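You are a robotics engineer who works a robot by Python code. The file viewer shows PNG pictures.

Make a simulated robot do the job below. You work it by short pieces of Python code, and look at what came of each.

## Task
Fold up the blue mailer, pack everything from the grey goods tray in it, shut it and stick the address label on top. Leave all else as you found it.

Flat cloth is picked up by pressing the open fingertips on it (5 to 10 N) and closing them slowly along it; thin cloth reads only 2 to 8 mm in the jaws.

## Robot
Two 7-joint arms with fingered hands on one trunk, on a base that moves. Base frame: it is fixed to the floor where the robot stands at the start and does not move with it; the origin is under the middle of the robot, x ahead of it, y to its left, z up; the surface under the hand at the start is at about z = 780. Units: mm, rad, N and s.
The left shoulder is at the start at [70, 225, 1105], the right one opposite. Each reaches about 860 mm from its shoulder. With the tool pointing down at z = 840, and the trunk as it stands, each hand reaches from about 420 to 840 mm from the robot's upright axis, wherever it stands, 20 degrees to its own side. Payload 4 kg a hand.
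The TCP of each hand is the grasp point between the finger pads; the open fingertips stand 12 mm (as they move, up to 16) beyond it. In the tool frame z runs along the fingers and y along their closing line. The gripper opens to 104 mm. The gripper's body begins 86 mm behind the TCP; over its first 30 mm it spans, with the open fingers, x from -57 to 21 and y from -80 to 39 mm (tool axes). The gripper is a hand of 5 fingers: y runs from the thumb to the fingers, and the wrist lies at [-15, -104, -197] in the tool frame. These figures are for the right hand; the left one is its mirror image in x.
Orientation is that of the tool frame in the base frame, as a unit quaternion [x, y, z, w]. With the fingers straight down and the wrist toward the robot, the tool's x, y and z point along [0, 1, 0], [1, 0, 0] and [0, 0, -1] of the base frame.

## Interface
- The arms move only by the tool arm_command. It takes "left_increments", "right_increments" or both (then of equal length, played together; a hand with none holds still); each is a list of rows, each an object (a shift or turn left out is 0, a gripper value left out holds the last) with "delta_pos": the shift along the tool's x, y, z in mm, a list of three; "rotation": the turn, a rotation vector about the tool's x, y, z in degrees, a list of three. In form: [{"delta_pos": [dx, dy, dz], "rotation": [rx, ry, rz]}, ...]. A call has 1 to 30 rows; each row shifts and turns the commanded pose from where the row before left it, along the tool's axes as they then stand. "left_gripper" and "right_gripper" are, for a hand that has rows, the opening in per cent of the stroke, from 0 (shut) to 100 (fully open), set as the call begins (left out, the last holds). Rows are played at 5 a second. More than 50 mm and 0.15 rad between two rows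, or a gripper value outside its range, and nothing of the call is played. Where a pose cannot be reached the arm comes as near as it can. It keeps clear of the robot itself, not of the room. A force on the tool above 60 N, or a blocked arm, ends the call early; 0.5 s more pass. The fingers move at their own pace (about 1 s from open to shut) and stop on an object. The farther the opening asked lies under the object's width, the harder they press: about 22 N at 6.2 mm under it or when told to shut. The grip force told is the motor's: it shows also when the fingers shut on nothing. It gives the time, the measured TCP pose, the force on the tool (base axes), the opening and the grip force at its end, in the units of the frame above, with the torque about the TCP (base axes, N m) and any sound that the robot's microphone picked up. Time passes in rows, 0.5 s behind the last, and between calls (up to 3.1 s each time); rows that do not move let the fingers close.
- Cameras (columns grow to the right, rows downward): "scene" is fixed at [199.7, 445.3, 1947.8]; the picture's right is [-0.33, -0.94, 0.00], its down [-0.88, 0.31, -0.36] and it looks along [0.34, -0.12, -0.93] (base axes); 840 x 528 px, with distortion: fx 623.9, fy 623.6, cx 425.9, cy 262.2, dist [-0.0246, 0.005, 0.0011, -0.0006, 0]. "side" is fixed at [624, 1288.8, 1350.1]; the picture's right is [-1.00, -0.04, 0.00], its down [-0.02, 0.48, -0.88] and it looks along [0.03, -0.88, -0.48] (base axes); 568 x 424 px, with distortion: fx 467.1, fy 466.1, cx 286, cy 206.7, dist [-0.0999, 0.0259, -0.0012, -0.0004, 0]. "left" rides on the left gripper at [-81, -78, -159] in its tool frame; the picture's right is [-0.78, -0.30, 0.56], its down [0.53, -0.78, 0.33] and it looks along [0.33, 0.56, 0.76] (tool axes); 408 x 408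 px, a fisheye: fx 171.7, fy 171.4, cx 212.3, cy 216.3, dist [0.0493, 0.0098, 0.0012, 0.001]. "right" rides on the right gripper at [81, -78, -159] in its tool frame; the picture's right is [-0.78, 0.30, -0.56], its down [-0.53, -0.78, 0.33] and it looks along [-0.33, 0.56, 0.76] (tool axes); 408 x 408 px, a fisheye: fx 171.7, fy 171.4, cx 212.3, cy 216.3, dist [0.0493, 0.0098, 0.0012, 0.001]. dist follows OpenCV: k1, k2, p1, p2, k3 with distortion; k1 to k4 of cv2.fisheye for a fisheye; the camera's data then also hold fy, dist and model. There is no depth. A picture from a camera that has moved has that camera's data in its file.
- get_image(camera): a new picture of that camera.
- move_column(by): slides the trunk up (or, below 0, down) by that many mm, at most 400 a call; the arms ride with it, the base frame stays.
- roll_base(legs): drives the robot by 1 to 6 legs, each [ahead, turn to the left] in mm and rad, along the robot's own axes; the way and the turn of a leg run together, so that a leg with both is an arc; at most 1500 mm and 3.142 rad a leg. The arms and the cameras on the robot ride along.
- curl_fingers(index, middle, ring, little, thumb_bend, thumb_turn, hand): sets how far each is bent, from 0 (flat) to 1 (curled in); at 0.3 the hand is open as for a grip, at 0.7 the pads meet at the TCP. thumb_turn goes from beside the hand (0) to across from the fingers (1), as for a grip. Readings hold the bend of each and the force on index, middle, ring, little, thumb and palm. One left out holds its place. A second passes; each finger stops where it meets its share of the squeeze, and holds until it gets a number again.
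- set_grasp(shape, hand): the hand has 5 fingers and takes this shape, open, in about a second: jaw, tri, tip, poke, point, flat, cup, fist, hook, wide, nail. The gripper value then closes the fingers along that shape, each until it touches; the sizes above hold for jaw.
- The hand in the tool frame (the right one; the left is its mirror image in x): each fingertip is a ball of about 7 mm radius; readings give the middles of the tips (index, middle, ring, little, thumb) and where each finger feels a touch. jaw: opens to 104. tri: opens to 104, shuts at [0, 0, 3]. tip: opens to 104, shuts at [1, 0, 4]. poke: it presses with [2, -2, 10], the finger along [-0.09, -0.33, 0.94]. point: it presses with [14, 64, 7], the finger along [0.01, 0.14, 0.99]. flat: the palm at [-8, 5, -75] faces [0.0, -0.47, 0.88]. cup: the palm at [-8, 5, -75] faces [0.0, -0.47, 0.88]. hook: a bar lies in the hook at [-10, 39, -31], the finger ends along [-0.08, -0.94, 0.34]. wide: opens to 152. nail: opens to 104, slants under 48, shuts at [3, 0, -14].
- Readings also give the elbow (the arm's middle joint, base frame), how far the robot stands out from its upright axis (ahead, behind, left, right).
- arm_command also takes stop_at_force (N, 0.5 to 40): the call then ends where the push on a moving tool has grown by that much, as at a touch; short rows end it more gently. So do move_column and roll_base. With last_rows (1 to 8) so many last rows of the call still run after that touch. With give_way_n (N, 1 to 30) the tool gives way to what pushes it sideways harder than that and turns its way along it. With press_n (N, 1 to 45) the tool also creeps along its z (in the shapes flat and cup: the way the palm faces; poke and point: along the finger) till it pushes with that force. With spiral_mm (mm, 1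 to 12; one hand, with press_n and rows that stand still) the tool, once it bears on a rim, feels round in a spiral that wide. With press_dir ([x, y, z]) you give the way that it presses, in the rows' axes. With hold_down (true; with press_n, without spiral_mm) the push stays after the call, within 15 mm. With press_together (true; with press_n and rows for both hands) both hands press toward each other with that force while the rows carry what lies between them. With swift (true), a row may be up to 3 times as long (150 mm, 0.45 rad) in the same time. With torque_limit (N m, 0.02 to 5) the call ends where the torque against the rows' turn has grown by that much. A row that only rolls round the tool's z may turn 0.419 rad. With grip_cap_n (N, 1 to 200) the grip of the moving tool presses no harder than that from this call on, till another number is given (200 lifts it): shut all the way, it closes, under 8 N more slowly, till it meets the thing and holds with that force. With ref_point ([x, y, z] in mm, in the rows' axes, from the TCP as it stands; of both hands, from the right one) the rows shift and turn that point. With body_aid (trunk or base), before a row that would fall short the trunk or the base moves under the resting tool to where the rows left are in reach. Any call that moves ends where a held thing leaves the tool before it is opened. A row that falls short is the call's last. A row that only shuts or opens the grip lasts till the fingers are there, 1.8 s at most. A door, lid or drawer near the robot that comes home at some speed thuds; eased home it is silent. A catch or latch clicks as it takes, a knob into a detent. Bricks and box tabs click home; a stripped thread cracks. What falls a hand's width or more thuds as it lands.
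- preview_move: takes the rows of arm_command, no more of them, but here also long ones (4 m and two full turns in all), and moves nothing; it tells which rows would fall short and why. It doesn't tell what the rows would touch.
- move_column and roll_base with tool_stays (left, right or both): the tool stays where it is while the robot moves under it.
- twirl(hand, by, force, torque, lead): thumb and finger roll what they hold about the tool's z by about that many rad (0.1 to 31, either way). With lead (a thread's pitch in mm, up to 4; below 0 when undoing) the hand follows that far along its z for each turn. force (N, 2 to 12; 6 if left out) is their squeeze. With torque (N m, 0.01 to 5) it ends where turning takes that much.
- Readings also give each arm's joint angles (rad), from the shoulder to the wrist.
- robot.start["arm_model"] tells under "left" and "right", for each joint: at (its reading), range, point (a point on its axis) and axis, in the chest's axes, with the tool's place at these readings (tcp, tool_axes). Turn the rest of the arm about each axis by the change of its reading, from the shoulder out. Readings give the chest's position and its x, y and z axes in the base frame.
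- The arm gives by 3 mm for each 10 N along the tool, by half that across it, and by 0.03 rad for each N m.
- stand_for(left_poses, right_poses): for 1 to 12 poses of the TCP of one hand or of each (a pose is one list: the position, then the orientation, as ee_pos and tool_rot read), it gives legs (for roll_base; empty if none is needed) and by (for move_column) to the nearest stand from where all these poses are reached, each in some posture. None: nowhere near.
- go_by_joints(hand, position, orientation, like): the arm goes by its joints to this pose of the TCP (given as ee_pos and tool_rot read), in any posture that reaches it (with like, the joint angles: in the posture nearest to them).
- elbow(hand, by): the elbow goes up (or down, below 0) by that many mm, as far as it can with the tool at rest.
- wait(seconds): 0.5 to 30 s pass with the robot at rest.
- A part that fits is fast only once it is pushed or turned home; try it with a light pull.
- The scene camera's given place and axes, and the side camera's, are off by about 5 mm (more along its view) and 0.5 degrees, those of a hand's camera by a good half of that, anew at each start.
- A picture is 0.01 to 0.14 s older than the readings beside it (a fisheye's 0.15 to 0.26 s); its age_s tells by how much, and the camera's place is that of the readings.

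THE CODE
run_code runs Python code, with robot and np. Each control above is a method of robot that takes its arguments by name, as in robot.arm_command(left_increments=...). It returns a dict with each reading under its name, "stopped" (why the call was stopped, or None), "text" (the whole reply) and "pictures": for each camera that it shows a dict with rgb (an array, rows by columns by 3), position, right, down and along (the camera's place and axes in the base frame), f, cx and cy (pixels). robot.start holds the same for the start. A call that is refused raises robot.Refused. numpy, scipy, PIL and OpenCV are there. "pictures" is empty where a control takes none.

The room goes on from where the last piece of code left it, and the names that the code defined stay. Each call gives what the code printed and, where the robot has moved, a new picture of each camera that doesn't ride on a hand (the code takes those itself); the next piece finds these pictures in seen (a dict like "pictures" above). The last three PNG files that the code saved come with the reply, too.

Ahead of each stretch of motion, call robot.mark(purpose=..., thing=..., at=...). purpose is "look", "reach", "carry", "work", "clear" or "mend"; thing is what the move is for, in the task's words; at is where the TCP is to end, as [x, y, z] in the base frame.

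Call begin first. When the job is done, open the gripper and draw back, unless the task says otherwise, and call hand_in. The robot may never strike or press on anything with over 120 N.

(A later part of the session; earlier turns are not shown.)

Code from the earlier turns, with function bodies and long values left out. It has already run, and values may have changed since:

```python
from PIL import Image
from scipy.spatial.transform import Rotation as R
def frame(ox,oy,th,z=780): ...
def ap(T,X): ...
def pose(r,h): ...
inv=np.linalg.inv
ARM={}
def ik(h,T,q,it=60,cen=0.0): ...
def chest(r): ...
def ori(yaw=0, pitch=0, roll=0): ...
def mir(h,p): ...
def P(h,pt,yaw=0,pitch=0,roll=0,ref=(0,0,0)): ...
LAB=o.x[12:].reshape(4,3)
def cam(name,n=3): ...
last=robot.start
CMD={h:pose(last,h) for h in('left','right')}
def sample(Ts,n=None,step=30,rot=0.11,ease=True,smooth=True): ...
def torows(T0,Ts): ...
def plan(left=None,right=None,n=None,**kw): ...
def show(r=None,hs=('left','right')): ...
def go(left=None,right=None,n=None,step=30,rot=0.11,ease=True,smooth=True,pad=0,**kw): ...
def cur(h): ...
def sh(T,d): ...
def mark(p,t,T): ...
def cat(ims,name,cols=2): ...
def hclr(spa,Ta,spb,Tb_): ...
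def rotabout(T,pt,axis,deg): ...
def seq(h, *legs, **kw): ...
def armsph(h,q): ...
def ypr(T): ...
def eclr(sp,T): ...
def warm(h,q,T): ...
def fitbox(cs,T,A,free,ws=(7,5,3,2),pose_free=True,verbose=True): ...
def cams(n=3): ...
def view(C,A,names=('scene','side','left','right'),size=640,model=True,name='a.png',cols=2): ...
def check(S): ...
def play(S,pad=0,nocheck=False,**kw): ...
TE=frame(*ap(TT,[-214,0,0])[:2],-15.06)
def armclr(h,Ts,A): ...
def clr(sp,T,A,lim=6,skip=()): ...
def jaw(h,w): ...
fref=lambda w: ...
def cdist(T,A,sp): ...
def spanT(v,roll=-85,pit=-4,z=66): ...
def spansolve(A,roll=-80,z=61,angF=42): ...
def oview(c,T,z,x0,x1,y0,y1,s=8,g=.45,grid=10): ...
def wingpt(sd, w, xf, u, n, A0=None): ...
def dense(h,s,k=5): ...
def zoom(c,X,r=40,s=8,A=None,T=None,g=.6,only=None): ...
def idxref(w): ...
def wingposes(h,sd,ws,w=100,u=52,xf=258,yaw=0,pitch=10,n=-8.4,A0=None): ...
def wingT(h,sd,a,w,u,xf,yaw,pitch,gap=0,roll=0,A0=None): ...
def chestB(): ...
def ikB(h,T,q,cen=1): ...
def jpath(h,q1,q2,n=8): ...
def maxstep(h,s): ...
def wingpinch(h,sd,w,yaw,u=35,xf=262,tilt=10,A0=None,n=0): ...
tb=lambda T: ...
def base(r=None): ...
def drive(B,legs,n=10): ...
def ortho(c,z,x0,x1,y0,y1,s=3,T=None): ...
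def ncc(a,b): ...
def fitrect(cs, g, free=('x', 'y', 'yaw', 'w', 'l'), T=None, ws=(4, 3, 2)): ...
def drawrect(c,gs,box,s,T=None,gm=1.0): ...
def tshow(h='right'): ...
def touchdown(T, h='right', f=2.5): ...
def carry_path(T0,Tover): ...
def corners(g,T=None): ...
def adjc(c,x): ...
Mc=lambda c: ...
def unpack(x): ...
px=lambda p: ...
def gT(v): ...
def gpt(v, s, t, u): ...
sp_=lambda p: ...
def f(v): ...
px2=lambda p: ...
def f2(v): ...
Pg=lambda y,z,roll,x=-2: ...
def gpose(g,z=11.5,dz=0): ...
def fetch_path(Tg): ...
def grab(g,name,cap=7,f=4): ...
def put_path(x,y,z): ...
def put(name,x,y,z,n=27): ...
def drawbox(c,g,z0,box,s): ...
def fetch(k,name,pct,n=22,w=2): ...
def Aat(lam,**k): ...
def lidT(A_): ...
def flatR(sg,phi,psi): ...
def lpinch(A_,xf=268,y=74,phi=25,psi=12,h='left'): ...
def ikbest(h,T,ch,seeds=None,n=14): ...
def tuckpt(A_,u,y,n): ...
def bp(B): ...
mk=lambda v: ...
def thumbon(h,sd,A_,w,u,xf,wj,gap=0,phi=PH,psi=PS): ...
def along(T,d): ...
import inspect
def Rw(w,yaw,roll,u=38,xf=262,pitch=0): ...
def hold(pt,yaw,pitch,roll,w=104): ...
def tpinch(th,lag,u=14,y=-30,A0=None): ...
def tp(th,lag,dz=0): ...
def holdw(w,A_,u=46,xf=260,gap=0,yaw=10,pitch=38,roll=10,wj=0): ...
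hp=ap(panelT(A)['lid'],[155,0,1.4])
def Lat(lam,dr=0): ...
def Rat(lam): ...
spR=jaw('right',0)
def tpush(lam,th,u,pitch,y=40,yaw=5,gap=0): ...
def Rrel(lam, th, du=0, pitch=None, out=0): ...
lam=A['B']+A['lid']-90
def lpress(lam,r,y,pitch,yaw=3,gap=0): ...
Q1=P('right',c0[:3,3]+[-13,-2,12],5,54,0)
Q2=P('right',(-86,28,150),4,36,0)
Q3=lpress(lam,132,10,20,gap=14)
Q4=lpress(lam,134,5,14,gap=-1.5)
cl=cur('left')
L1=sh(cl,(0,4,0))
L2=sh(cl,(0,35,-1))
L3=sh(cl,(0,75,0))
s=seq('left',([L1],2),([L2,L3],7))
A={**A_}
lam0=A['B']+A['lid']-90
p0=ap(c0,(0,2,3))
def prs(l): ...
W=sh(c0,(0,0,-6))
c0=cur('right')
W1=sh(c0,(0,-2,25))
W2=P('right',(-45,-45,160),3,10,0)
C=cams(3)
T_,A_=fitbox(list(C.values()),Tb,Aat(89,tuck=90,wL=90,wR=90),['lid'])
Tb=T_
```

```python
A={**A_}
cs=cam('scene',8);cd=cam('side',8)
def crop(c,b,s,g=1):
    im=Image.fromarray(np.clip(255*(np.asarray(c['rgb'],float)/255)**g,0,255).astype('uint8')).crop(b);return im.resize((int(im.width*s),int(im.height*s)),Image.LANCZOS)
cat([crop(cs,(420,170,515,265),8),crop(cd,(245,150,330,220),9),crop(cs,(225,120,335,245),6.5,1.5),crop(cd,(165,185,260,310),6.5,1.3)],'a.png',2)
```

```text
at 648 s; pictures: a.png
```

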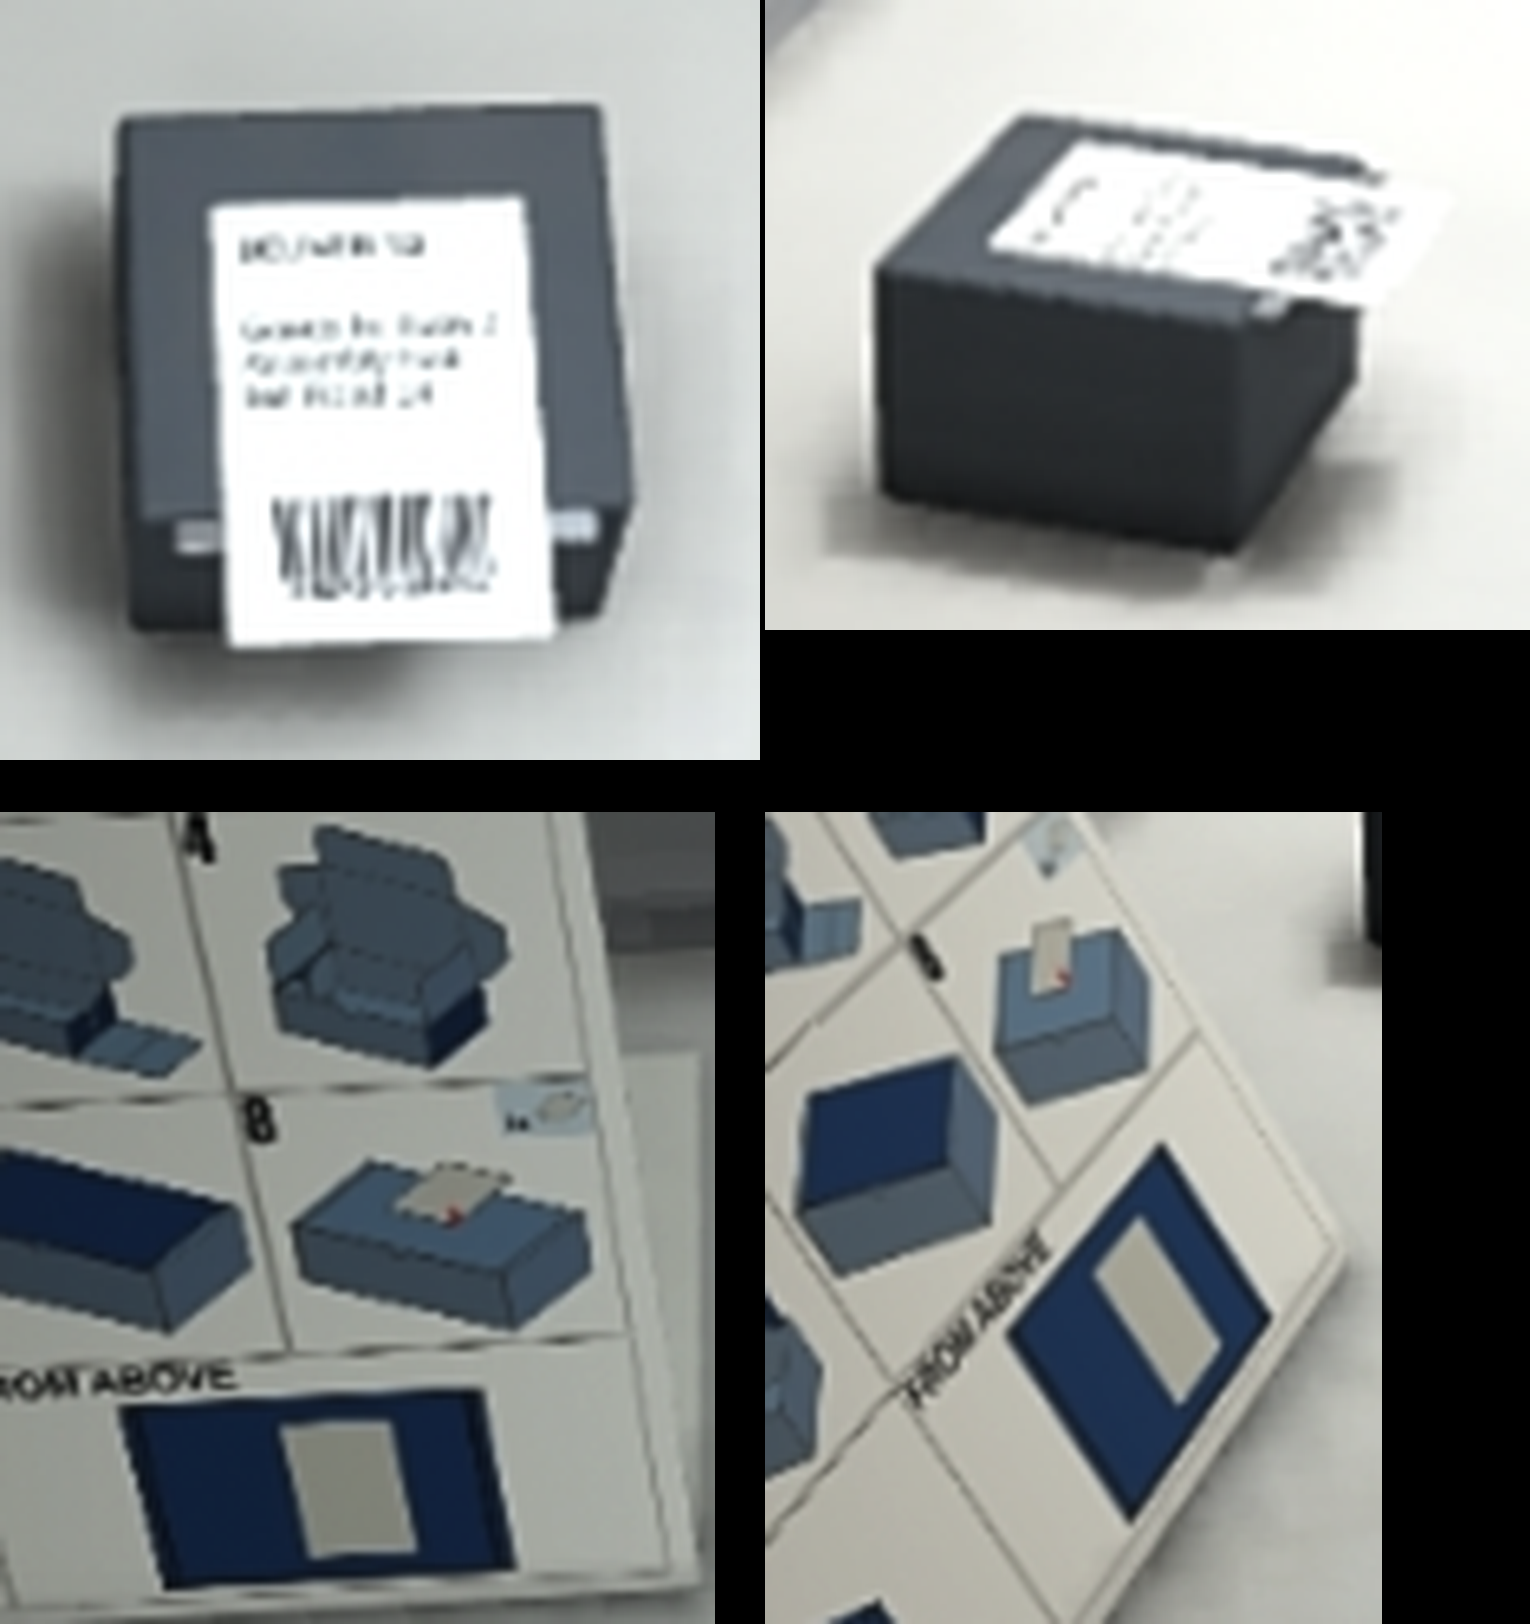

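```python
LT=ap(inv(TE),np.array(LAB));print(LT.round(1));cen=LT.mean(0);d=(LT[0]+LT[1]-LT[2]-LT[3])/2;print(cen,np.degrees(np.arctan2(d[1],d[0])),np.linalg.norm(d))
g0=dict(x=cen[0],y=cen[1],yaw=np.degrees(np.arctan2(d[1],d[0])),w=114,l=77,z=cen[2])
gl=fitrect([cs,cd],g0,free=('x','y','yaw','w','l','z'))
TL=TE@frame(gl['x'],gl['y'],gl['yaw'],gl['z'])
lb=lambda T:inv(Tb)@TL@T
print('label in box frame',lb(np.eye(4))[:3,3].round(1),ypr(lb(P('left',(0,0,0)))))
cat([oview(cs,TL,0,-80,80,-80,80,5,1),oview(cd,TL,0,-80,80,-80,80,5,1)],'a.png',2)
print(ypr(cur('left')),base())
for pit in (60,66):
    G=lb(P('left',(-57+21,0,0),0,pit,0,ref=(-1,-1,3.5)));print(pit,G[:3,3].round(),eclr(jaw('left',30),G),ikbest('left',G,chest(last))[:3],warm('left',np.array(last['left_joint angles']),G).round(2))
```

```text
[[402.7 423.6  77.7]
 [399.8 347.1  77.8]
 [285.9 351.6  76.1]
 [288.6 429.   77.3]]
[344.23417328 387.83669743  77.24452147] -2.5026728539571095 114.13557825627838
{'x': 344.4, 'y': 388.0, 'yaw': -2.5, 'w': 115.6, 'l': 77.1, 'z': 77.0} [60, 42]
label in box frame [146.7 563.8  77. ] [ 5. -0.  0.]
[-69.  75. -23.] [[ 9.97025151e-01  7.70768929e-02  0.00000000e+00 -4.20618617e+02]
 [-7.70768929e-02  9.97025151e-01  0.00000000e+00 -9.74512632e+01]
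 [ 0.00000000e+00  0.00000000e+00  1.00000000e+00  0.00000000e+00]
 [ 0.00000000e+00  0.00000000e+00  0.00000000e+00  1.00000000e+00]]
60 [108. 560.  80.] (-18, 'th3') [(0.75, array([ 0.47,  0.4 ,  0.49,  0.79, -1.04,  0.67,  1.12])), (0.75, array([ 0.42,  0.56,  0.1 ,  0.79, -0.45,  0.56,  0.89])), (0.75, array([ 0.51,  0.82, -0.63,  0.79,  0.66,  0.59,  0.37]))] [ 0.44  0.47  0.33  0.79  2.33 -0.62 -2.1 ]
66 [108. 560.  79.] (-20, 'th3') [(0.61, array([ 0.54,  0.37,  0.62,  0.65, -1.  ,  0.83,  0.93])), (0.61, array([ 0.47,  0.52,  0.16,  0.65, -0.39,  0.73,  0.76])), (0.61, array([ 0.54,  0.75, -0.65,  0.65,  0.65,  0.76,  0.38]))] [ 0.5   0.43  0.41  0.65  2.41 -0.78 -2.28]
at 648 s; pictures: a.png
```

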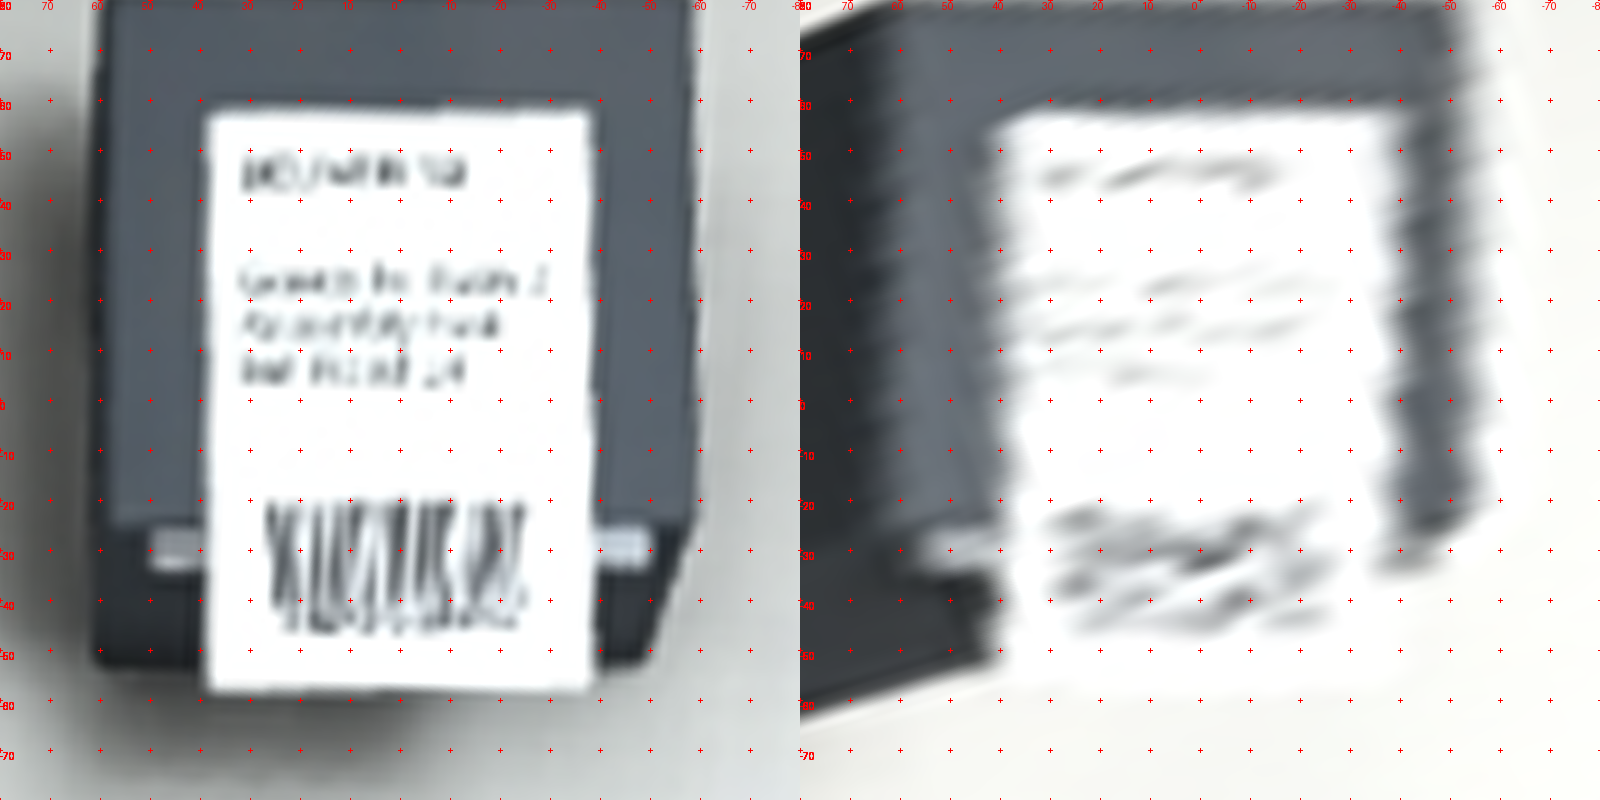

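```python
print(ARM['left']['rng'].round(2).tolist())
PIT=66
def LG(dx=0,dz=0,pit=PIT,yaw=0): return lb(P('left',(-38+dx,0,dz),yaw,pit,0,ref=(0,-1,3.5)))
c0=cur('left');print(c0[:3,3].round())
M1=P('left',(-22,200,135),-58,70,-18);M2=P('left',(-10,370,130),-22,64,-6);M3=LG(-85,12,64);M4=LG(-50,0)
print(M3[:3,3].round(),M4[:3,3].round())
S=plan(left=[M1,M2,M3,M4],step=36);print(len(S['left']),check(S))
q=np.array(last['left_joint angles'])
for T in S['left'][::2]+[Tb@LG()]:
    q=warm('left',q,inv(Tb)@T);print(q.round(2),eclr(jaw('left',36),inv(Tb)@T),clr(jaw('left',36),inv(Tb)@T,A,15))
print(armclr('left',S['left'],A))
K=[LG(-25,30),P('left',(30,380,160),0,70,0),P('left',(-30,120,160),0,74,0),P('left',(-42,-20,125),0,76,0),P('left',(-42,-20,103),0,76,0),P('left',(-100,-20,108),0,76,0)]
for T in sample([LG()]+K,14):
    q=warm('left',q,T);print(T[:3,3].round(),q.round(2))
print(robot.preview_move(left_increments=torows(CMD['left'],[Tb@T for T in [M1,M2,M3,LG()]+K]))['text'][:600])
```

```text
[[-1.15, 2.97], [-0.4, 2.57], [-2.57, 2.57], [0.03, 2.51], [-2.86, 2.86], [-2.01, 2.01], [-3.0, 3.0]]
[-21. 148. 125.]
[ 21. 554.  91.] [ 56. 557.  79.]
18 (True, 'every row is in reach')
[ 0.21  0.42 -0.19  1.32  2.45 -1.09 -1.46] (33, 'wrist') {}
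[ 0.16  0.46 -0.14  1.4   2.44 -1.02 -1.48] (47, 'wrist') {}
[ 0.07  0.5  -0.05  1.48  2.43 -0.93 -1.52] (58, 'wrist') {}
[-0.02  0.52  0.06  1.55  2.42 -0.8  -1.58] (67, 'wrist') {}
[-0.09  0.51  0.19  1.58  2.39 -0.67 -1.67] (74, 'wrist') {}
[-0.09  0.49  0.32  1.5   2.39 -0.62 -1.76] (71, 'wrist') {}
[-0.01  0.48  0.42  1.33  2.39 -0.64 -1.87] (55, 'wrist') {}
[ 0.09  0.44  0.46  1.19  2.38 -0.62 -1.99] (39, 'wrist') {}
[ 0.21  0.41  0.47  1.04  2.38 -0.68 -2.09] (24, 'wrist') {}
[ 0.5   0.43  0.45  0.66  2.37 -0.78 -2.26] (-16, 'th3') {}
[38, 44, 50, 57, 64, 71, 80, 88, 94, 96, 94, 89, 80, 70, 59, 48, 37, 28]
[ 89. 560. 100.] [ 0.38  0.43  0.43  0.88  2.36 -0.69 -2.14]
[ 75. 556. 116.] [ 0.3   0.44  0.42  1.02  2.35 -0.63 -2.06]
[ 62. 532. 131.] [ 0.21  0.42  0.41  1.19  2.35 -0.56 -2.  ]
[ 49. 479. 148.] [ 0.1   0.36  0.37  1.42  2.32 -0.45 -1.95]
[ 35. 403. 159.] [ 0.    0.26  0.31  1.64  2.28 -0.35 -1.96]
[ 17. 331. 160.] [-0.08  0.12  0.25  1.79  2.23 -0.3  -2.03]
[ -3. 254. 160.] [-0.16 -0.08  0.18  1.9   2.17 -0.3  -2.16]
[-21. 176. 160.] [-0.24 -0.32  0.11  1.94  2.12 -0.37 -2.34]
[-32. 103. 160.] [-0.31 -0.4  -0.06  1.9   2.41 -0.38 -2.78]
[-39.  23. 149.] [-0.33 -0.4  -0.19  1.82  2.57 -0.4  -3.  ]
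[-42. -18. 131.] [-0.32 -0.4  -0.22  1.75  2.56 -0.46 -3.  ]
[-42. -20. 103.] [-0.31 -0.4  -0.17  1.66  2.57 -0.54 -3.  ]
[-64. -20. 104.] [-0.38 -0.4  -0.19  1.7   2.56 -0.56 -3.  ]
[-100.  -20.  108.] [-0.5  -0.4  -0.22  1.78  2.55 -0.59 -3.  ]
left hand would fall short: row 7, 8, 9, 10 (row 7: the arm would meet the robot's body; short by 81.0 mm and 0.035 rad; another posture of the arm reaches the last pose; with body_aid the robot looks for a place from which the rows are in reach)
left fingertips at the last pose, as now bent (base frame): [[194.0, -252.0, 903.0], [200.0, -236.0, 904.0], [203.0, -220.0, 905.0], [199.0, -201.0, 909.0], [187.0, -243.0, 869.0]]
at 648 s; pictures: scene, side
```

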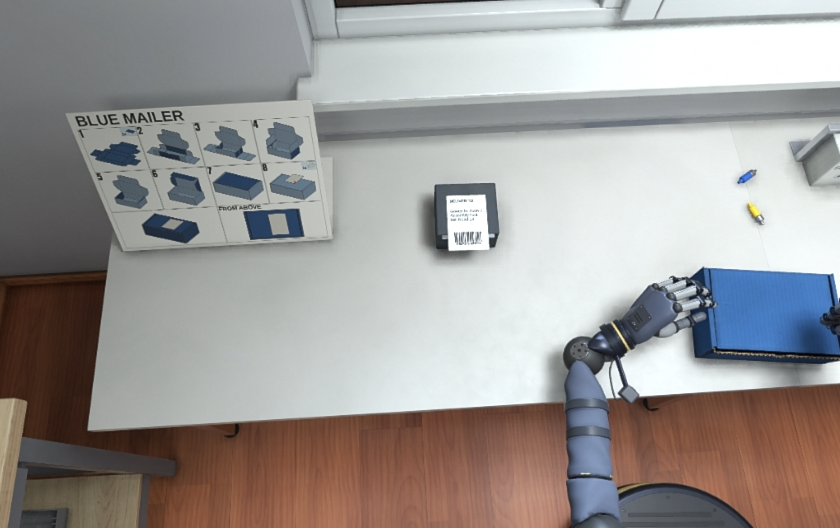

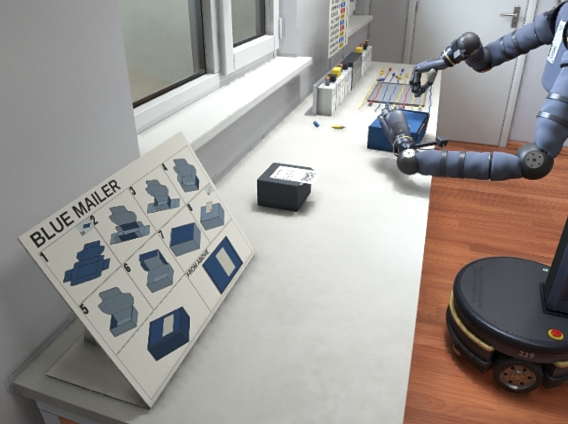

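```python
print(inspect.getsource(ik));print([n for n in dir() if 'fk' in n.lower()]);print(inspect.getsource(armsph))
for yaw in (0,-15,-30):
    T=P('left',(-42,-20,103),yaw,76,0)
    seeds=[np.array([a,b,c,1.7,d,e,f]) for a,b,c in((.3,.1,-.6),(.8,.5,-1.2),(.1,-.2,-.3)) for d,e,f in((2.4,-.8,-2.4),(-.6,.8,.6),(0,1,0),(-2.5,-.8,2.5))]
    o=[]
    for s_ in seeds:
        q,e,p=ik('left',inv(chest(last))@Tb@T,s_,120,0)
        if e<1:o.append(q.round(2).tolist())
    print(yaw);[print('  ',x) for x in o]
Rp=P('right',(-20,-190,180),10,20,10)
for yaw in (0,-15,-30):
    K=[LG(-25,30,yaw=yaw),P('left',(30,380,160),yaw,70,0),P('left',(-30,120,160),yaw,74,0),P('left',(-42,-20,125),yaw,76,0),P('left',(-42,-20,103),yaw,76,0),P('left',(-100,-20,108),yaw,76,0)]
    Ls=[Tb@T for T in [M1,M2,LG(-85,12,64,yaw),LG(yaw=yaw)]+K]
    print(yaw,robot.preview_move(left_increments=torows(CMD['left'],Ls),right_increments=torows(CMD['right'],[Tb@Rp]*len(Ls)))['text'].split('\n')[0][:500])
```

```text
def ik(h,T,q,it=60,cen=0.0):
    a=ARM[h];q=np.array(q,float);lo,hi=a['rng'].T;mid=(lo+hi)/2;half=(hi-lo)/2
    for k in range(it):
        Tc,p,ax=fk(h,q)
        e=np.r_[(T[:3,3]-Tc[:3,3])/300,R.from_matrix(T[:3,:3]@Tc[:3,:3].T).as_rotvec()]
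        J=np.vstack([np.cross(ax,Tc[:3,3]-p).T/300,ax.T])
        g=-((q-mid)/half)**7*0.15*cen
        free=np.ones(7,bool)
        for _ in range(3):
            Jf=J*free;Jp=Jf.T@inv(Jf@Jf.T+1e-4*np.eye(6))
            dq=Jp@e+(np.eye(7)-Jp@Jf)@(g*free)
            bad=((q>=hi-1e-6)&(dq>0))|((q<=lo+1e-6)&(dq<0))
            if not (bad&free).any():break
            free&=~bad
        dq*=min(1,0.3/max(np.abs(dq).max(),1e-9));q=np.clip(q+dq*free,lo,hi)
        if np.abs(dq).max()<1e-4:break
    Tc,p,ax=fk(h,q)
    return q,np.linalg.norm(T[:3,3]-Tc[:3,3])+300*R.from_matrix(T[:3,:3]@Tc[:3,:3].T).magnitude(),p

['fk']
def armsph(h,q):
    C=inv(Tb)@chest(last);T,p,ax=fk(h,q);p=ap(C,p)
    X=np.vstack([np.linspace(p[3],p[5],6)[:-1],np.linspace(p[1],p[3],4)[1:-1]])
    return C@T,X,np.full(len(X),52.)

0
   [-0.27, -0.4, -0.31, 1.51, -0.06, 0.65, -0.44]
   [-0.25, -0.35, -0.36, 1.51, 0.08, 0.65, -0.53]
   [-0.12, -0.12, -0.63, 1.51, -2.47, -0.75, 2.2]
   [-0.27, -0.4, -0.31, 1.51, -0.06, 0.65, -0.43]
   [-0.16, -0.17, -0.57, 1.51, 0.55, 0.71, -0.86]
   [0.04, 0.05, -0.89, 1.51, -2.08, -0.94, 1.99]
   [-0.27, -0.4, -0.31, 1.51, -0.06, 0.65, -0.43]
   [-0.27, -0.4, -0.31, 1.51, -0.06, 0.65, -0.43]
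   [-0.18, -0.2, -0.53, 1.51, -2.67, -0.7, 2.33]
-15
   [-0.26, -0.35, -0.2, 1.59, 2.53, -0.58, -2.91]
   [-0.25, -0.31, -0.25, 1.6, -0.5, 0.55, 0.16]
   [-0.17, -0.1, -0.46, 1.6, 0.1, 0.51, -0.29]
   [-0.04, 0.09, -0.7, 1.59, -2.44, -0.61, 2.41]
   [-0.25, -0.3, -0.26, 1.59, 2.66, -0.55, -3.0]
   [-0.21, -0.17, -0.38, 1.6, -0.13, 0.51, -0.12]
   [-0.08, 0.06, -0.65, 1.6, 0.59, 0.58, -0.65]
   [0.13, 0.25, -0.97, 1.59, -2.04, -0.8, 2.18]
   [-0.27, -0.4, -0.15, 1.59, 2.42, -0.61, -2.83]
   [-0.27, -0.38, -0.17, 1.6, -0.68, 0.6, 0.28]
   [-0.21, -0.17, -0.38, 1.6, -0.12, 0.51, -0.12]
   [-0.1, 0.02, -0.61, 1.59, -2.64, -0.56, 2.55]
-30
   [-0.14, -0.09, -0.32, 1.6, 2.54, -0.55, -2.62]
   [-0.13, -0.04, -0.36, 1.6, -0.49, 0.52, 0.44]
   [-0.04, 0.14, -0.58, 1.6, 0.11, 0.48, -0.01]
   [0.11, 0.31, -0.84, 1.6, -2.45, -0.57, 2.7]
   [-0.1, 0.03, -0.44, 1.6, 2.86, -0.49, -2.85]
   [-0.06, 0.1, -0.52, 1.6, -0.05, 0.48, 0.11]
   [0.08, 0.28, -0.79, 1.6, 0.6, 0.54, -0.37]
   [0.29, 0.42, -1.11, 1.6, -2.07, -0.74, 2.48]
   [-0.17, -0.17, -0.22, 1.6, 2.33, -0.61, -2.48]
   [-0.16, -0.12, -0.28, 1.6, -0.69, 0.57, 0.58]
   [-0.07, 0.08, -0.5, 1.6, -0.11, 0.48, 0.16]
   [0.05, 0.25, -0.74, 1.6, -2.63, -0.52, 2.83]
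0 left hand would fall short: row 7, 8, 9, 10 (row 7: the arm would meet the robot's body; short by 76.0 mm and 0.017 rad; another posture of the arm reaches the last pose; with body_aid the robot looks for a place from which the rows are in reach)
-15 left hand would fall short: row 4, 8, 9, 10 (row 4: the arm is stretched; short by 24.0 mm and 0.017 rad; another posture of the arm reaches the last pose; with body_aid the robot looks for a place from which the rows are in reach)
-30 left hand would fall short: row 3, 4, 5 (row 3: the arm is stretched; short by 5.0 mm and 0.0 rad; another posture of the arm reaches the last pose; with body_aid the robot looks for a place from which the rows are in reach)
at 648 s; pictures: scene, side
```

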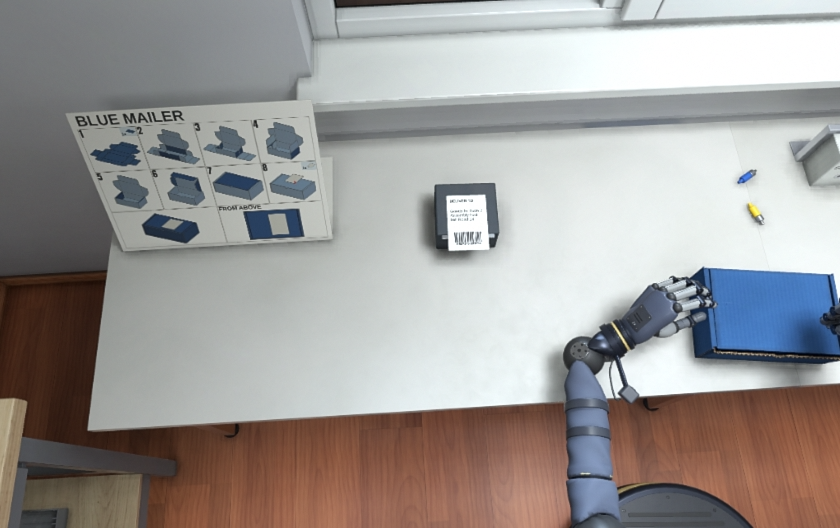

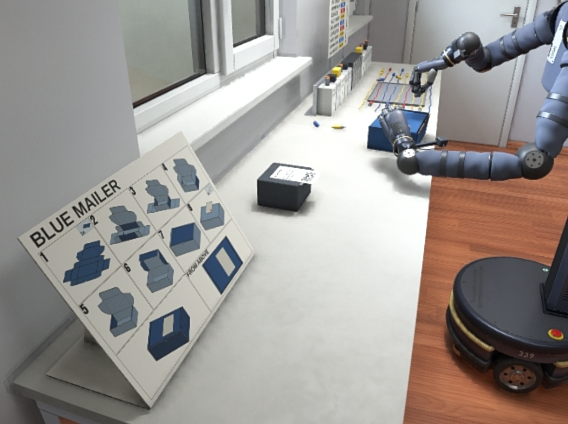

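```python
def LH(pt,tilt,yaw,lyaw=0):
    # left hand pinching a label whose plane dips ahead by tilt; hand turned by yaw within that plane
    T=np.eye(4);T[:3,:3]=(R.from_euler('z',lyaw,degrees=True)*R.from_euler('y',tilt,degrees=True)).as_matrix()@ori(yaw,90,0)
    T[:3,3]=np.array(pt,float)-T[:3,:3]@mir('left',(0,-1,3.5));return T
Rp=P('right',(-20,-150,170),10,15,10)
for yaw,tilt in ((-22,26),(-30,28),(-38,31)):
  for dz in (0,60,110,160):
    G=lb(LH((-38,0,0),tilt,yaw));pre=lb(LH((-100,20,12),tilt,yaw));up=lb(LH((-55,0,40),tilt,yaw))
    K=[M1,P('left',(-10,370,130),-40,66,-12),pre,G,up,LH((30,380,170),tilt,yaw),LH((-20,150,165),22,yaw),LH((-38,-20,130),17,yaw),LH((-38,-20,103),15,yaw),LH((-100,15,108),15,yaw)]
    Ls=[Tb@sh(T,(0,0,dz)) for T in K]
    t=robot.preview_move(left_increments=torows(CMD['left'],Ls),right_increments=torows(CMD['right'],[Tb@sh(Rp,(0,0,dz))]*len(Ls)))['text'].split('\n')[0][:150]
    q=np.array(last['left_joint angles']);qs=[]
    for T in sample([cur('left')]+[sh(T,(0,0,dz)) for T in K[:4]],14): q=warm('left',q,T)
    qg=q.round(2)
    for T in sample([sh(T,(0,0,dz)) for T in K[3:9]],14): q=warm('left',q,T)
    print(yaw,dz,t,qg,q.round(2),'wrist z',ap(G,mir('left',(-15,-104,-197)))[2].round(),(inv(TE)@Tb@K[8]@np.r_[mir('left',(-15,-104,-197)),1])[:3].round())
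```

```text
-22 0 left hand would fall short: row 4, 8, 9 (row 4: the arm is stretched; short by 65.0 mm and 0.0 rad; another posture of the arm reaches the last pose;  [ 0.65  0.62  0.08  0.33  2.54 -1.15 -1.97] [-0.25 -0.39 -0.11  1.61  2.27 -0.64 -2.54] wrist z 63.0 [-99. -56.  50.]
-22 60 every row is in reach [ 0.8   0.65  0.13  0.23  2.38 -1.15 -1.94] [-0.28 -0.4  -0.18  1.81  2.07 -0.5  -2.33] wrist z 63.0 [-99. -56.  50.]
-22 110 every row is in reach [ 0.61  0.68  0.15  0.66  2.37 -0.95 -1.7 ] [ 0.17  0.31 -0.89  1.95  1.51  0.58 -1.26] wrist z 63.0 [-99. -56.  50.]
-22 160 every row is in reach [ 0.57  0.74  0.13  0.84  2.34 -0.84 -1.55] [ 0.38  0.4  -1.05  2.07  1.84  0.76 -1.48] wrist z 63.0 [-99. -56.  50.]
-30 0 left hand would fall short: row 3, 4, 5 (row 3: the arm is stretched; short by 37.0 mm and 0.052 rad; another posture of the arm reaches the last pose [ 0.85  0.64 -0.08  0.03  2.54 -1.37 -1.9 ] [ 0.56 -0.28 -0.08  0.03  2.8  -1.59 -2.96] wrist z 64.0 [-83. -33.  47.]
-30 60 left hand would fall short: row 4, 9 (row 4: the arm is stretched; short by 47.0 mm and 0.0 rad; another posture of the arm reaches the last pose; wit [ 0.75  0.68  0.02  0.33  2.45 -1.21 -1.75] [ 0.63 -0.3  -0.13  0.03  2.86 -1.6  -2.95] wrist z 64.0 [-83. -33.  47.]
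-30 110 left hand would fall short: row 4 (row 4: the arm is stretched; short by 6.0 mm and 0.0 rad; another posture of the arm reaches the last pose; with bo [ 0.97  0.71  0.    0.1   2.32 -1.27 -1.78] [ 0.69 -0.33 -0.11  0.03  2.86 -1.59 -2.94] wrist z 64.0 [-83. -33.  47.]
-30 160 every row is in reach [ 0.74  0.76  0.03  0.59  2.35 -1.05 -1.52] [ 0.36  0.45 -0.99  2.06  1.79  0.6  -1.29] wrist z 64.0 [-83. -33.  47.]
-38 0 left hand would fall short: row 3, 4, 5 (row 3: joint 4 at its end (1 is at the shoulder); short by 63.0 mm and 0.052 rad; another posture of the arm  [ 0.69  0.68 -0.06  0.33  2.54 -1.34 -1.65] [-0.13 -0.15 -0.2   1.55  2.34 -0.68 -2.26] wrist z 65.0 [-63. -13.  42.]
-38 60 left hand would fall short: row 3, 4, 5 (row 3: the arm is stretched; short by 22.0 mm and 0.017 rad; another posture of the arm reaches the last pose [ 0.77  0.71 -0.06  0.33  2.48 -1.31 -1.59] [-0.14 -0.13 -0.25  1.76  2.18 -0.52 -2.06] wrist z 65.0 [-63. -13.  42.]
-38 110 left hand would fall short: row 4 (row 4: the arm is stretched; short by 54.0 mm and 0.0 rad; another posture of the arm reaches the last pose; with b [ 0.84  0.74 -0.06  0.33  2.4  -1.28 -1.53] [-0.12 -0.13 -0.27  1.9   1.92 -0.43 -1.77] wrist z 65.0 [-63. -13.  42.]
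-38 160 left hand would fall short: row 4 (row 4: the arm is stretched; short by 18.0 mm and 0.0 rad; another posture of the arm reaches the last pose; with b [ 0.93  0.77 -0.08  0.33  2.34 -1.26 -1.47] [ 0.3   0.45 -0.87  2.03  1.62  0.38 -1.03] wrist z 65.0 [-63. -13.  42.]
at 648 s; pictures: scene, side
```

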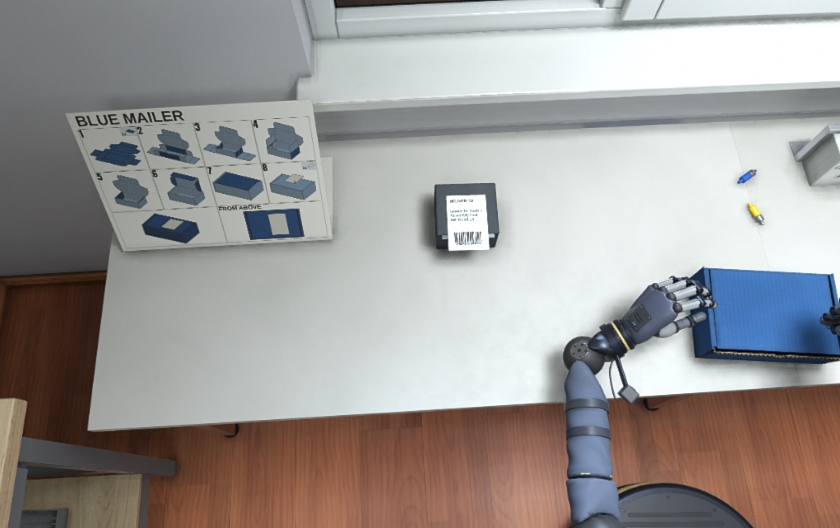

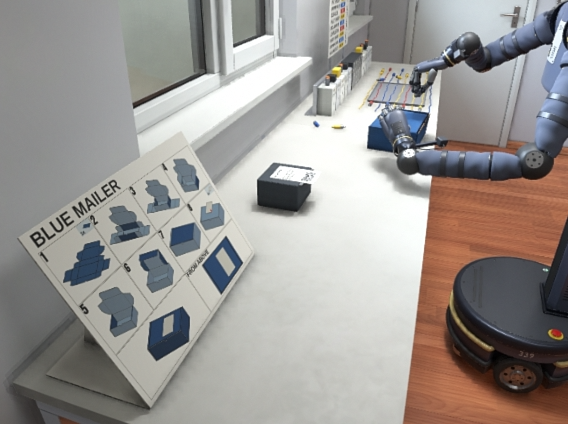

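```python
Rp=P('right',(10,-120,165),15,30,8)
def rpin(x,y,z,pitch=28): return P('right',(x,y,z),15,pitch,6,ref=(0,2,3))
for yaw,tilt in ((0,24),(-10,25),(-16,25.5)):
  for dz in (80,115,150):
    G=lb(LH((-38,0,0),tilt,yaw));pre=lb(LH((-100,10,12),tilt,yaw));up=lb(LH((-55,0,40),tilt,yaw))
    K1=[M1,P('left',(-10,370,130),-30,66,-9),pre,G]
    K2=[up,LH((30,380,170),tilt,yaw),LH((-20,150,165),22,yaw),LH((-38,-20,130),17,yaw),LH((-38,-20,103),15,yaw)]
    Ls=K1+sample([G]+K2,22,ease=False)+[LH((-100,-20-62*np.tan(np.radians(yaw)),108),15,yaw)]
    Ls=[Tb@sh(T,(0,0,dz)) for T in Ls];Rs=[Tb@sh(Rp,(0,0,dz))]*(len(Ls)-2)+[Tb@sh(rpin(35,-25,88),(0,0,dz))]*2
    t=robot.preview_move(left_increments=torows(CMD['left'],Ls),right_increments=torows(CMD['right'],Rs))['text'].split('\n')[0][:150]
    q=np.array(last['left_joint angles']);qs=[]
    for T in sample([cur('left')]+[sh(T,(0,0,dz)) for T in K1],14): q=warm('left',q,T)
    qg=q.round(2)
    for T in sample([sh(T,(0,0,dz)) for T in [G]+K2],24): q=warm('left',q,T);qs.append(q)
    print(yaw,dz,t,qg,q.round(2),np.abs(np.diff(qs,axis=0)).max().round(2))
print(hclr(spR,rpin(35,-25,88),jaw('left',0),LH((-38,-20,103),15,-10)))
```

```text
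0 80 every row is in reach [ 0.39  0.48  0.36  1.03  2.27 -0.54 -1.94] [ 0.09  0.09 -0.94  1.79  1.37  0.88 -1.51] 0.15
0 115 every row is in reach [ 0.37  0.53  0.32  1.14  2.21 -0.46 -1.8 ] [ 0.22  0.15 -1.05  1.88  1.57  1.   -1.67] 0.17
0 150 every row is in reach [ 0.36  0.6   0.26  1.23  2.17 -0.37 -1.65] [ 0.35  0.19 -1.13  1.96  1.73  1.11 -1.78] 0.17
-10 80 every row is in reach [ 0.46  0.57  0.28  0.86  2.33 -0.73 -1.85] [ 0.09  0.18 -0.9   1.84  1.38  0.72 -1.36] 0.16
-10 115 every row is in reach [ 0.43  0.61  0.26  0.98  2.29 -0.65 -1.72] [ 0.21  0.24 -1.    1.94  1.6   0.83 -1.53] 0.16
-10 150 every row is in reach [ 0.42  0.67  0.22  1.08  2.26 -0.58 -1.6 ] [ 0.34  0.29 -1.09  2.02  1.78  0.95 -1.65] 0.18
-16 80 every row is in reach [ 0.54  0.62  0.23  0.71  2.36 -0.87 -1.82] [ 0.08  0.22 -0.86  1.86  1.34  0.62 -1.23] 0.16
-16 115 every row is in reach [ 0.5   0.65  0.21  0.85  2.33 -0.78 -1.7 ] [ 0.2   0.29 -0.96  1.95  1.6   0.72 -1.42] 0.16
-16 150 every row is in reach [ 0.48  0.7   0.19  0.96  2.3  -0.71 -1.58] [ 0.33  0.34 -1.06  2.04  1.79  0.84 -1.56] 0.18
(16, 'th1', 'idx3')
at 648 s; pictures: scene, side
```

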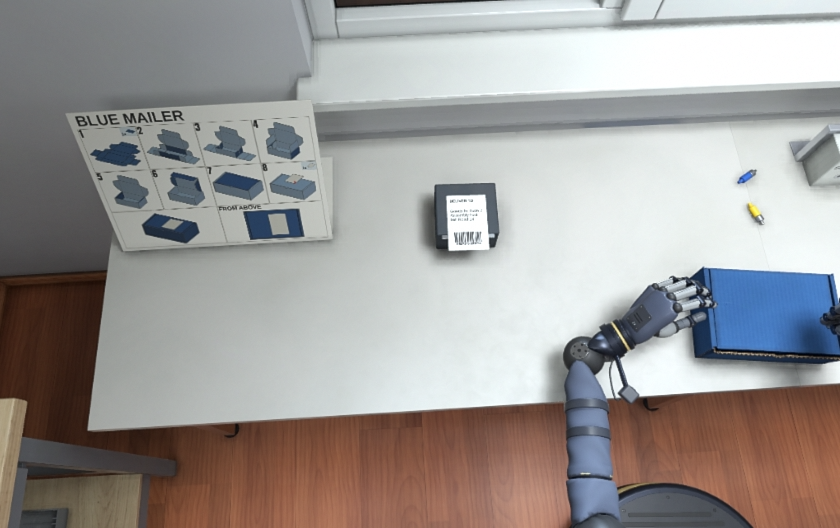

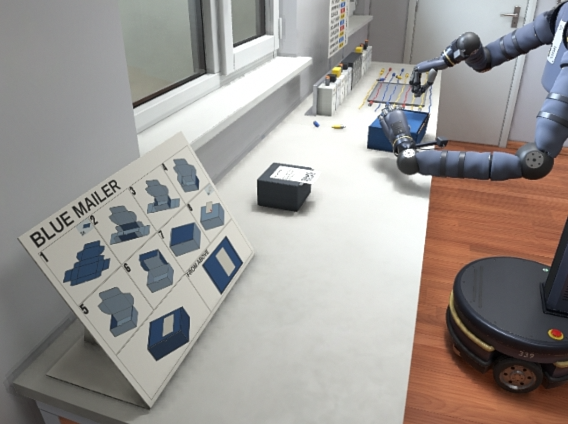

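```python
def rpin(x,y,z,pitch=22,yaw=40): return P('right',(x,y,z),yaw,pitch,0,ref=(0,2,3))
Rp=rpin(10,-130,160)
for yaw,tilt in ((0,24),(-8,25)):
  for hz,tl in ((190,30),(220,30),(220,38),(260,30)):
    G=lb(LH((-38,0,0),tilt,yaw));pre=lb(LH((-100,10,12),tilt,yaw));up=lb(LH((-55,0,40),tilt,yaw))
    K1=[M1,P('left',(-10,370,130),-30,66,-9),pre,G]
    K2=[up,LH((30,400,hz),tl,yaw),LH((-20,170,hz),tl,yaw),LH((-36,0,175),24,yaw),LH((-38,-20,135),19,yaw),LH((-38,-20,103),15,yaw)]
    Ls=K1+sample([G]+K2,22,ease=False)+[LH((-100,-20-62*np.tan(np.radians(yaw)),108),15,yaw)]
    Ls=[Tb@T for T in Ls];Rs=[Tb@Rp]*(len(Ls)-2)+[Tb@rpin(35,-25,88)]*2
    t=robot.preview_move(left_increments=torows(CMD['left'],Ls),right_increments=torows(CMD['right'],Rs))['text'].split('\n')[0][:150]
    q=np.array(last['left_joint angles']);qs=[]
    for T in sample([cur('left')]+K1,14): q=warm('left',q,T)
    qg=q.round(2)
    for T in sample([G]+K2,24): q=warm('left',q,T);qs.append(q)
    print(yaw,hz,tl,t,qg,q.round(2),np.abs(np.diff(qs,axis=0)).max().round(2),np.abs(np.array(qs)[:,5]).min().round(2))
print(hclr(spR,rpin(35,-25,88),jaw('left',0),LH((-38,-20,103),15,0)))
```

```text
0 190 30 every row is in reach [ 0.49  0.43  0.43  0.66  2.39 -0.78 -2.27] [ 0.08  0.09 -0.95  1.54  1.17  0.98 -1.21] 0.17 0.06
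0 220 30 every row is in reach [ 0.49  0.43  0.43  0.66  2.39 -0.78 -2.27] [ 0.14  0.13 -1.04  1.54  1.26  1.05 -1.24] 0.19 0.01
0 220 38 every row is in reach [ 0.49  0.43  0.43  0.66  2.39 -0.78 -2.27] [ 0.26  0.18 -1.19  1.54  1.41  1.18 -1.28] 0.24 0.06
0 260 30 every row is in reach [ 0.49  0.43  0.43  0.66  2.39 -0.78 -2.27] [ 0.21  0.16 -1.13  1.54  1.36  1.13 -1.27] 0.21 0.08
-8 190 30 every row is in reach [ 0.6   0.53  0.32  0.42  2.41 -0.94 -2.19] [ 0.09  0.16 -0.95  1.58  1.16  0.87 -1.08] 0.19 0.03
-8 220 30 every row is in reach [ 0.6   0.53  0.32  0.42  2.41 -0.94 -2.19] [ 0.14  0.2  -1.02  1.58  1.24  0.94 -1.11] 0.18 0.03
-8 220 38 every row is in reach [ 0.6   0.53  0.32  0.42  2.41 -0.94 -2.19] [ 0.26  0.25 -1.18  1.58  1.38  1.06 -1.15] 0.22 0.05
-8 260 30 every row is in reach [ 0.6   0.53  0.32  0.42  2.41 -0.94 -2.19] [ 0.21  0.23 -1.12  1.58  1.33  1.01 -1.14] 0.19 0.04
(31, 'th1', 'idx3')
at 648 s; pictures: scene, side
```

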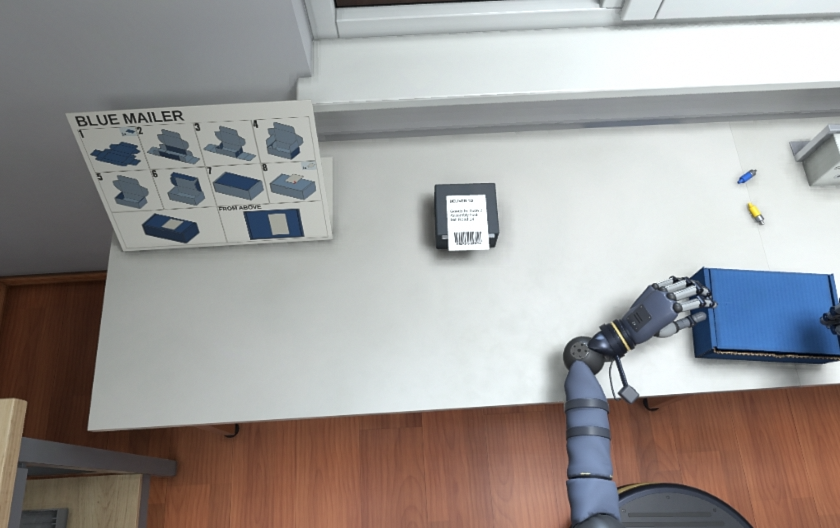

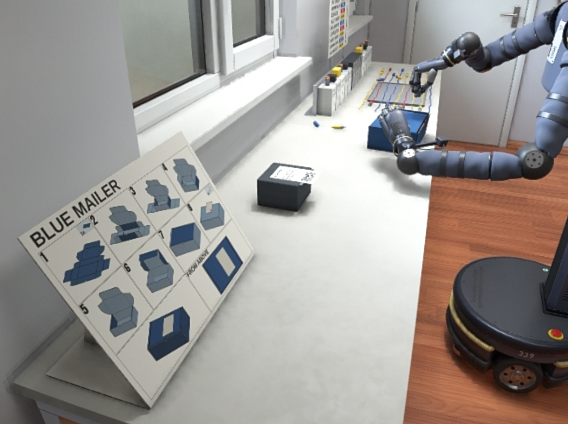

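```python
pre=lb(LH((-84,0,2),24,0))
M1=P('left',(-22,205,135),-58,70,-18);M2=P('left',(-8,390,125),-22,65,-6);M3=lb(LH((-118,-25,14),25,-2))
S=plan(left=[M1,M2,M3,pre],right=[Rp],step=36);print(len(S['left']),check(S))
print([eclr(jaw('left',36),inv(Tb)@T)[0] for T in S['left']])
robot.mark(purpose='reach',thing='address label',at=[float(v) for v in (Tb@pre)[:3,3]])
play(S,left_gripper=35);show()
cl_=cam('left',4);cs=cam('scene',3);cd=cam('side',3)
cat([crop(cl_,(0,0,408,408),2.2),oview(cl_,TL,0,-90,70,-80,80,5.6,1)],'a.png',2)
print('tips in label frame',ap(inv(TL)@pose(last,'left'),last['left_fingertips']).round(1))
```

```text
16 (True, 'every row is in reach')
[33, 40, 49, 55, 59, 63, 65, 66, 65, 61, 52, 43, 36, 29, 24, 18]
left t 652.0 tcp [ 61.  556.3  81.1] F [-0.3 -0.   1.1] w 36.6 ff [0.0, 0.1, 0.0, 0.1, 0.1, 0.0] err [1.08  0.002]
   idx [ 75.7 551.3 102. ] mid [ 74.5 568.2 101.8] thumb [ 53.3 555.5  56.3] q [ 0.3   0.4   0.49  0.92  2.34 -0.73 -2.14]
right t 652.0 tcp [   9.5 -131.9  161.3] F [0.4 0.7 0.5] w 0.0 ff [0.0, 0.0, 0.0, 0.0, 0.0, 0.1] err [1.901 0.005]
   idx [  11.1 -122.8  158.6] mid [  20.2 -138.   159.4] thumb [  11.3 -134.5  160.3] q [ 0.91  1.03 -1.15  2.01  0.79 -0.59  0.49]
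tips in label frame [[-71.7  -6.8  25. ]
 [-71.6  10.1  24.8]
 [-74.7  25.9  27.7]
 [-85.   42.9  33.7]
 [-93.8  -0.9 -20.7]]
at 652 s; pictures: scene, side, a.png
```

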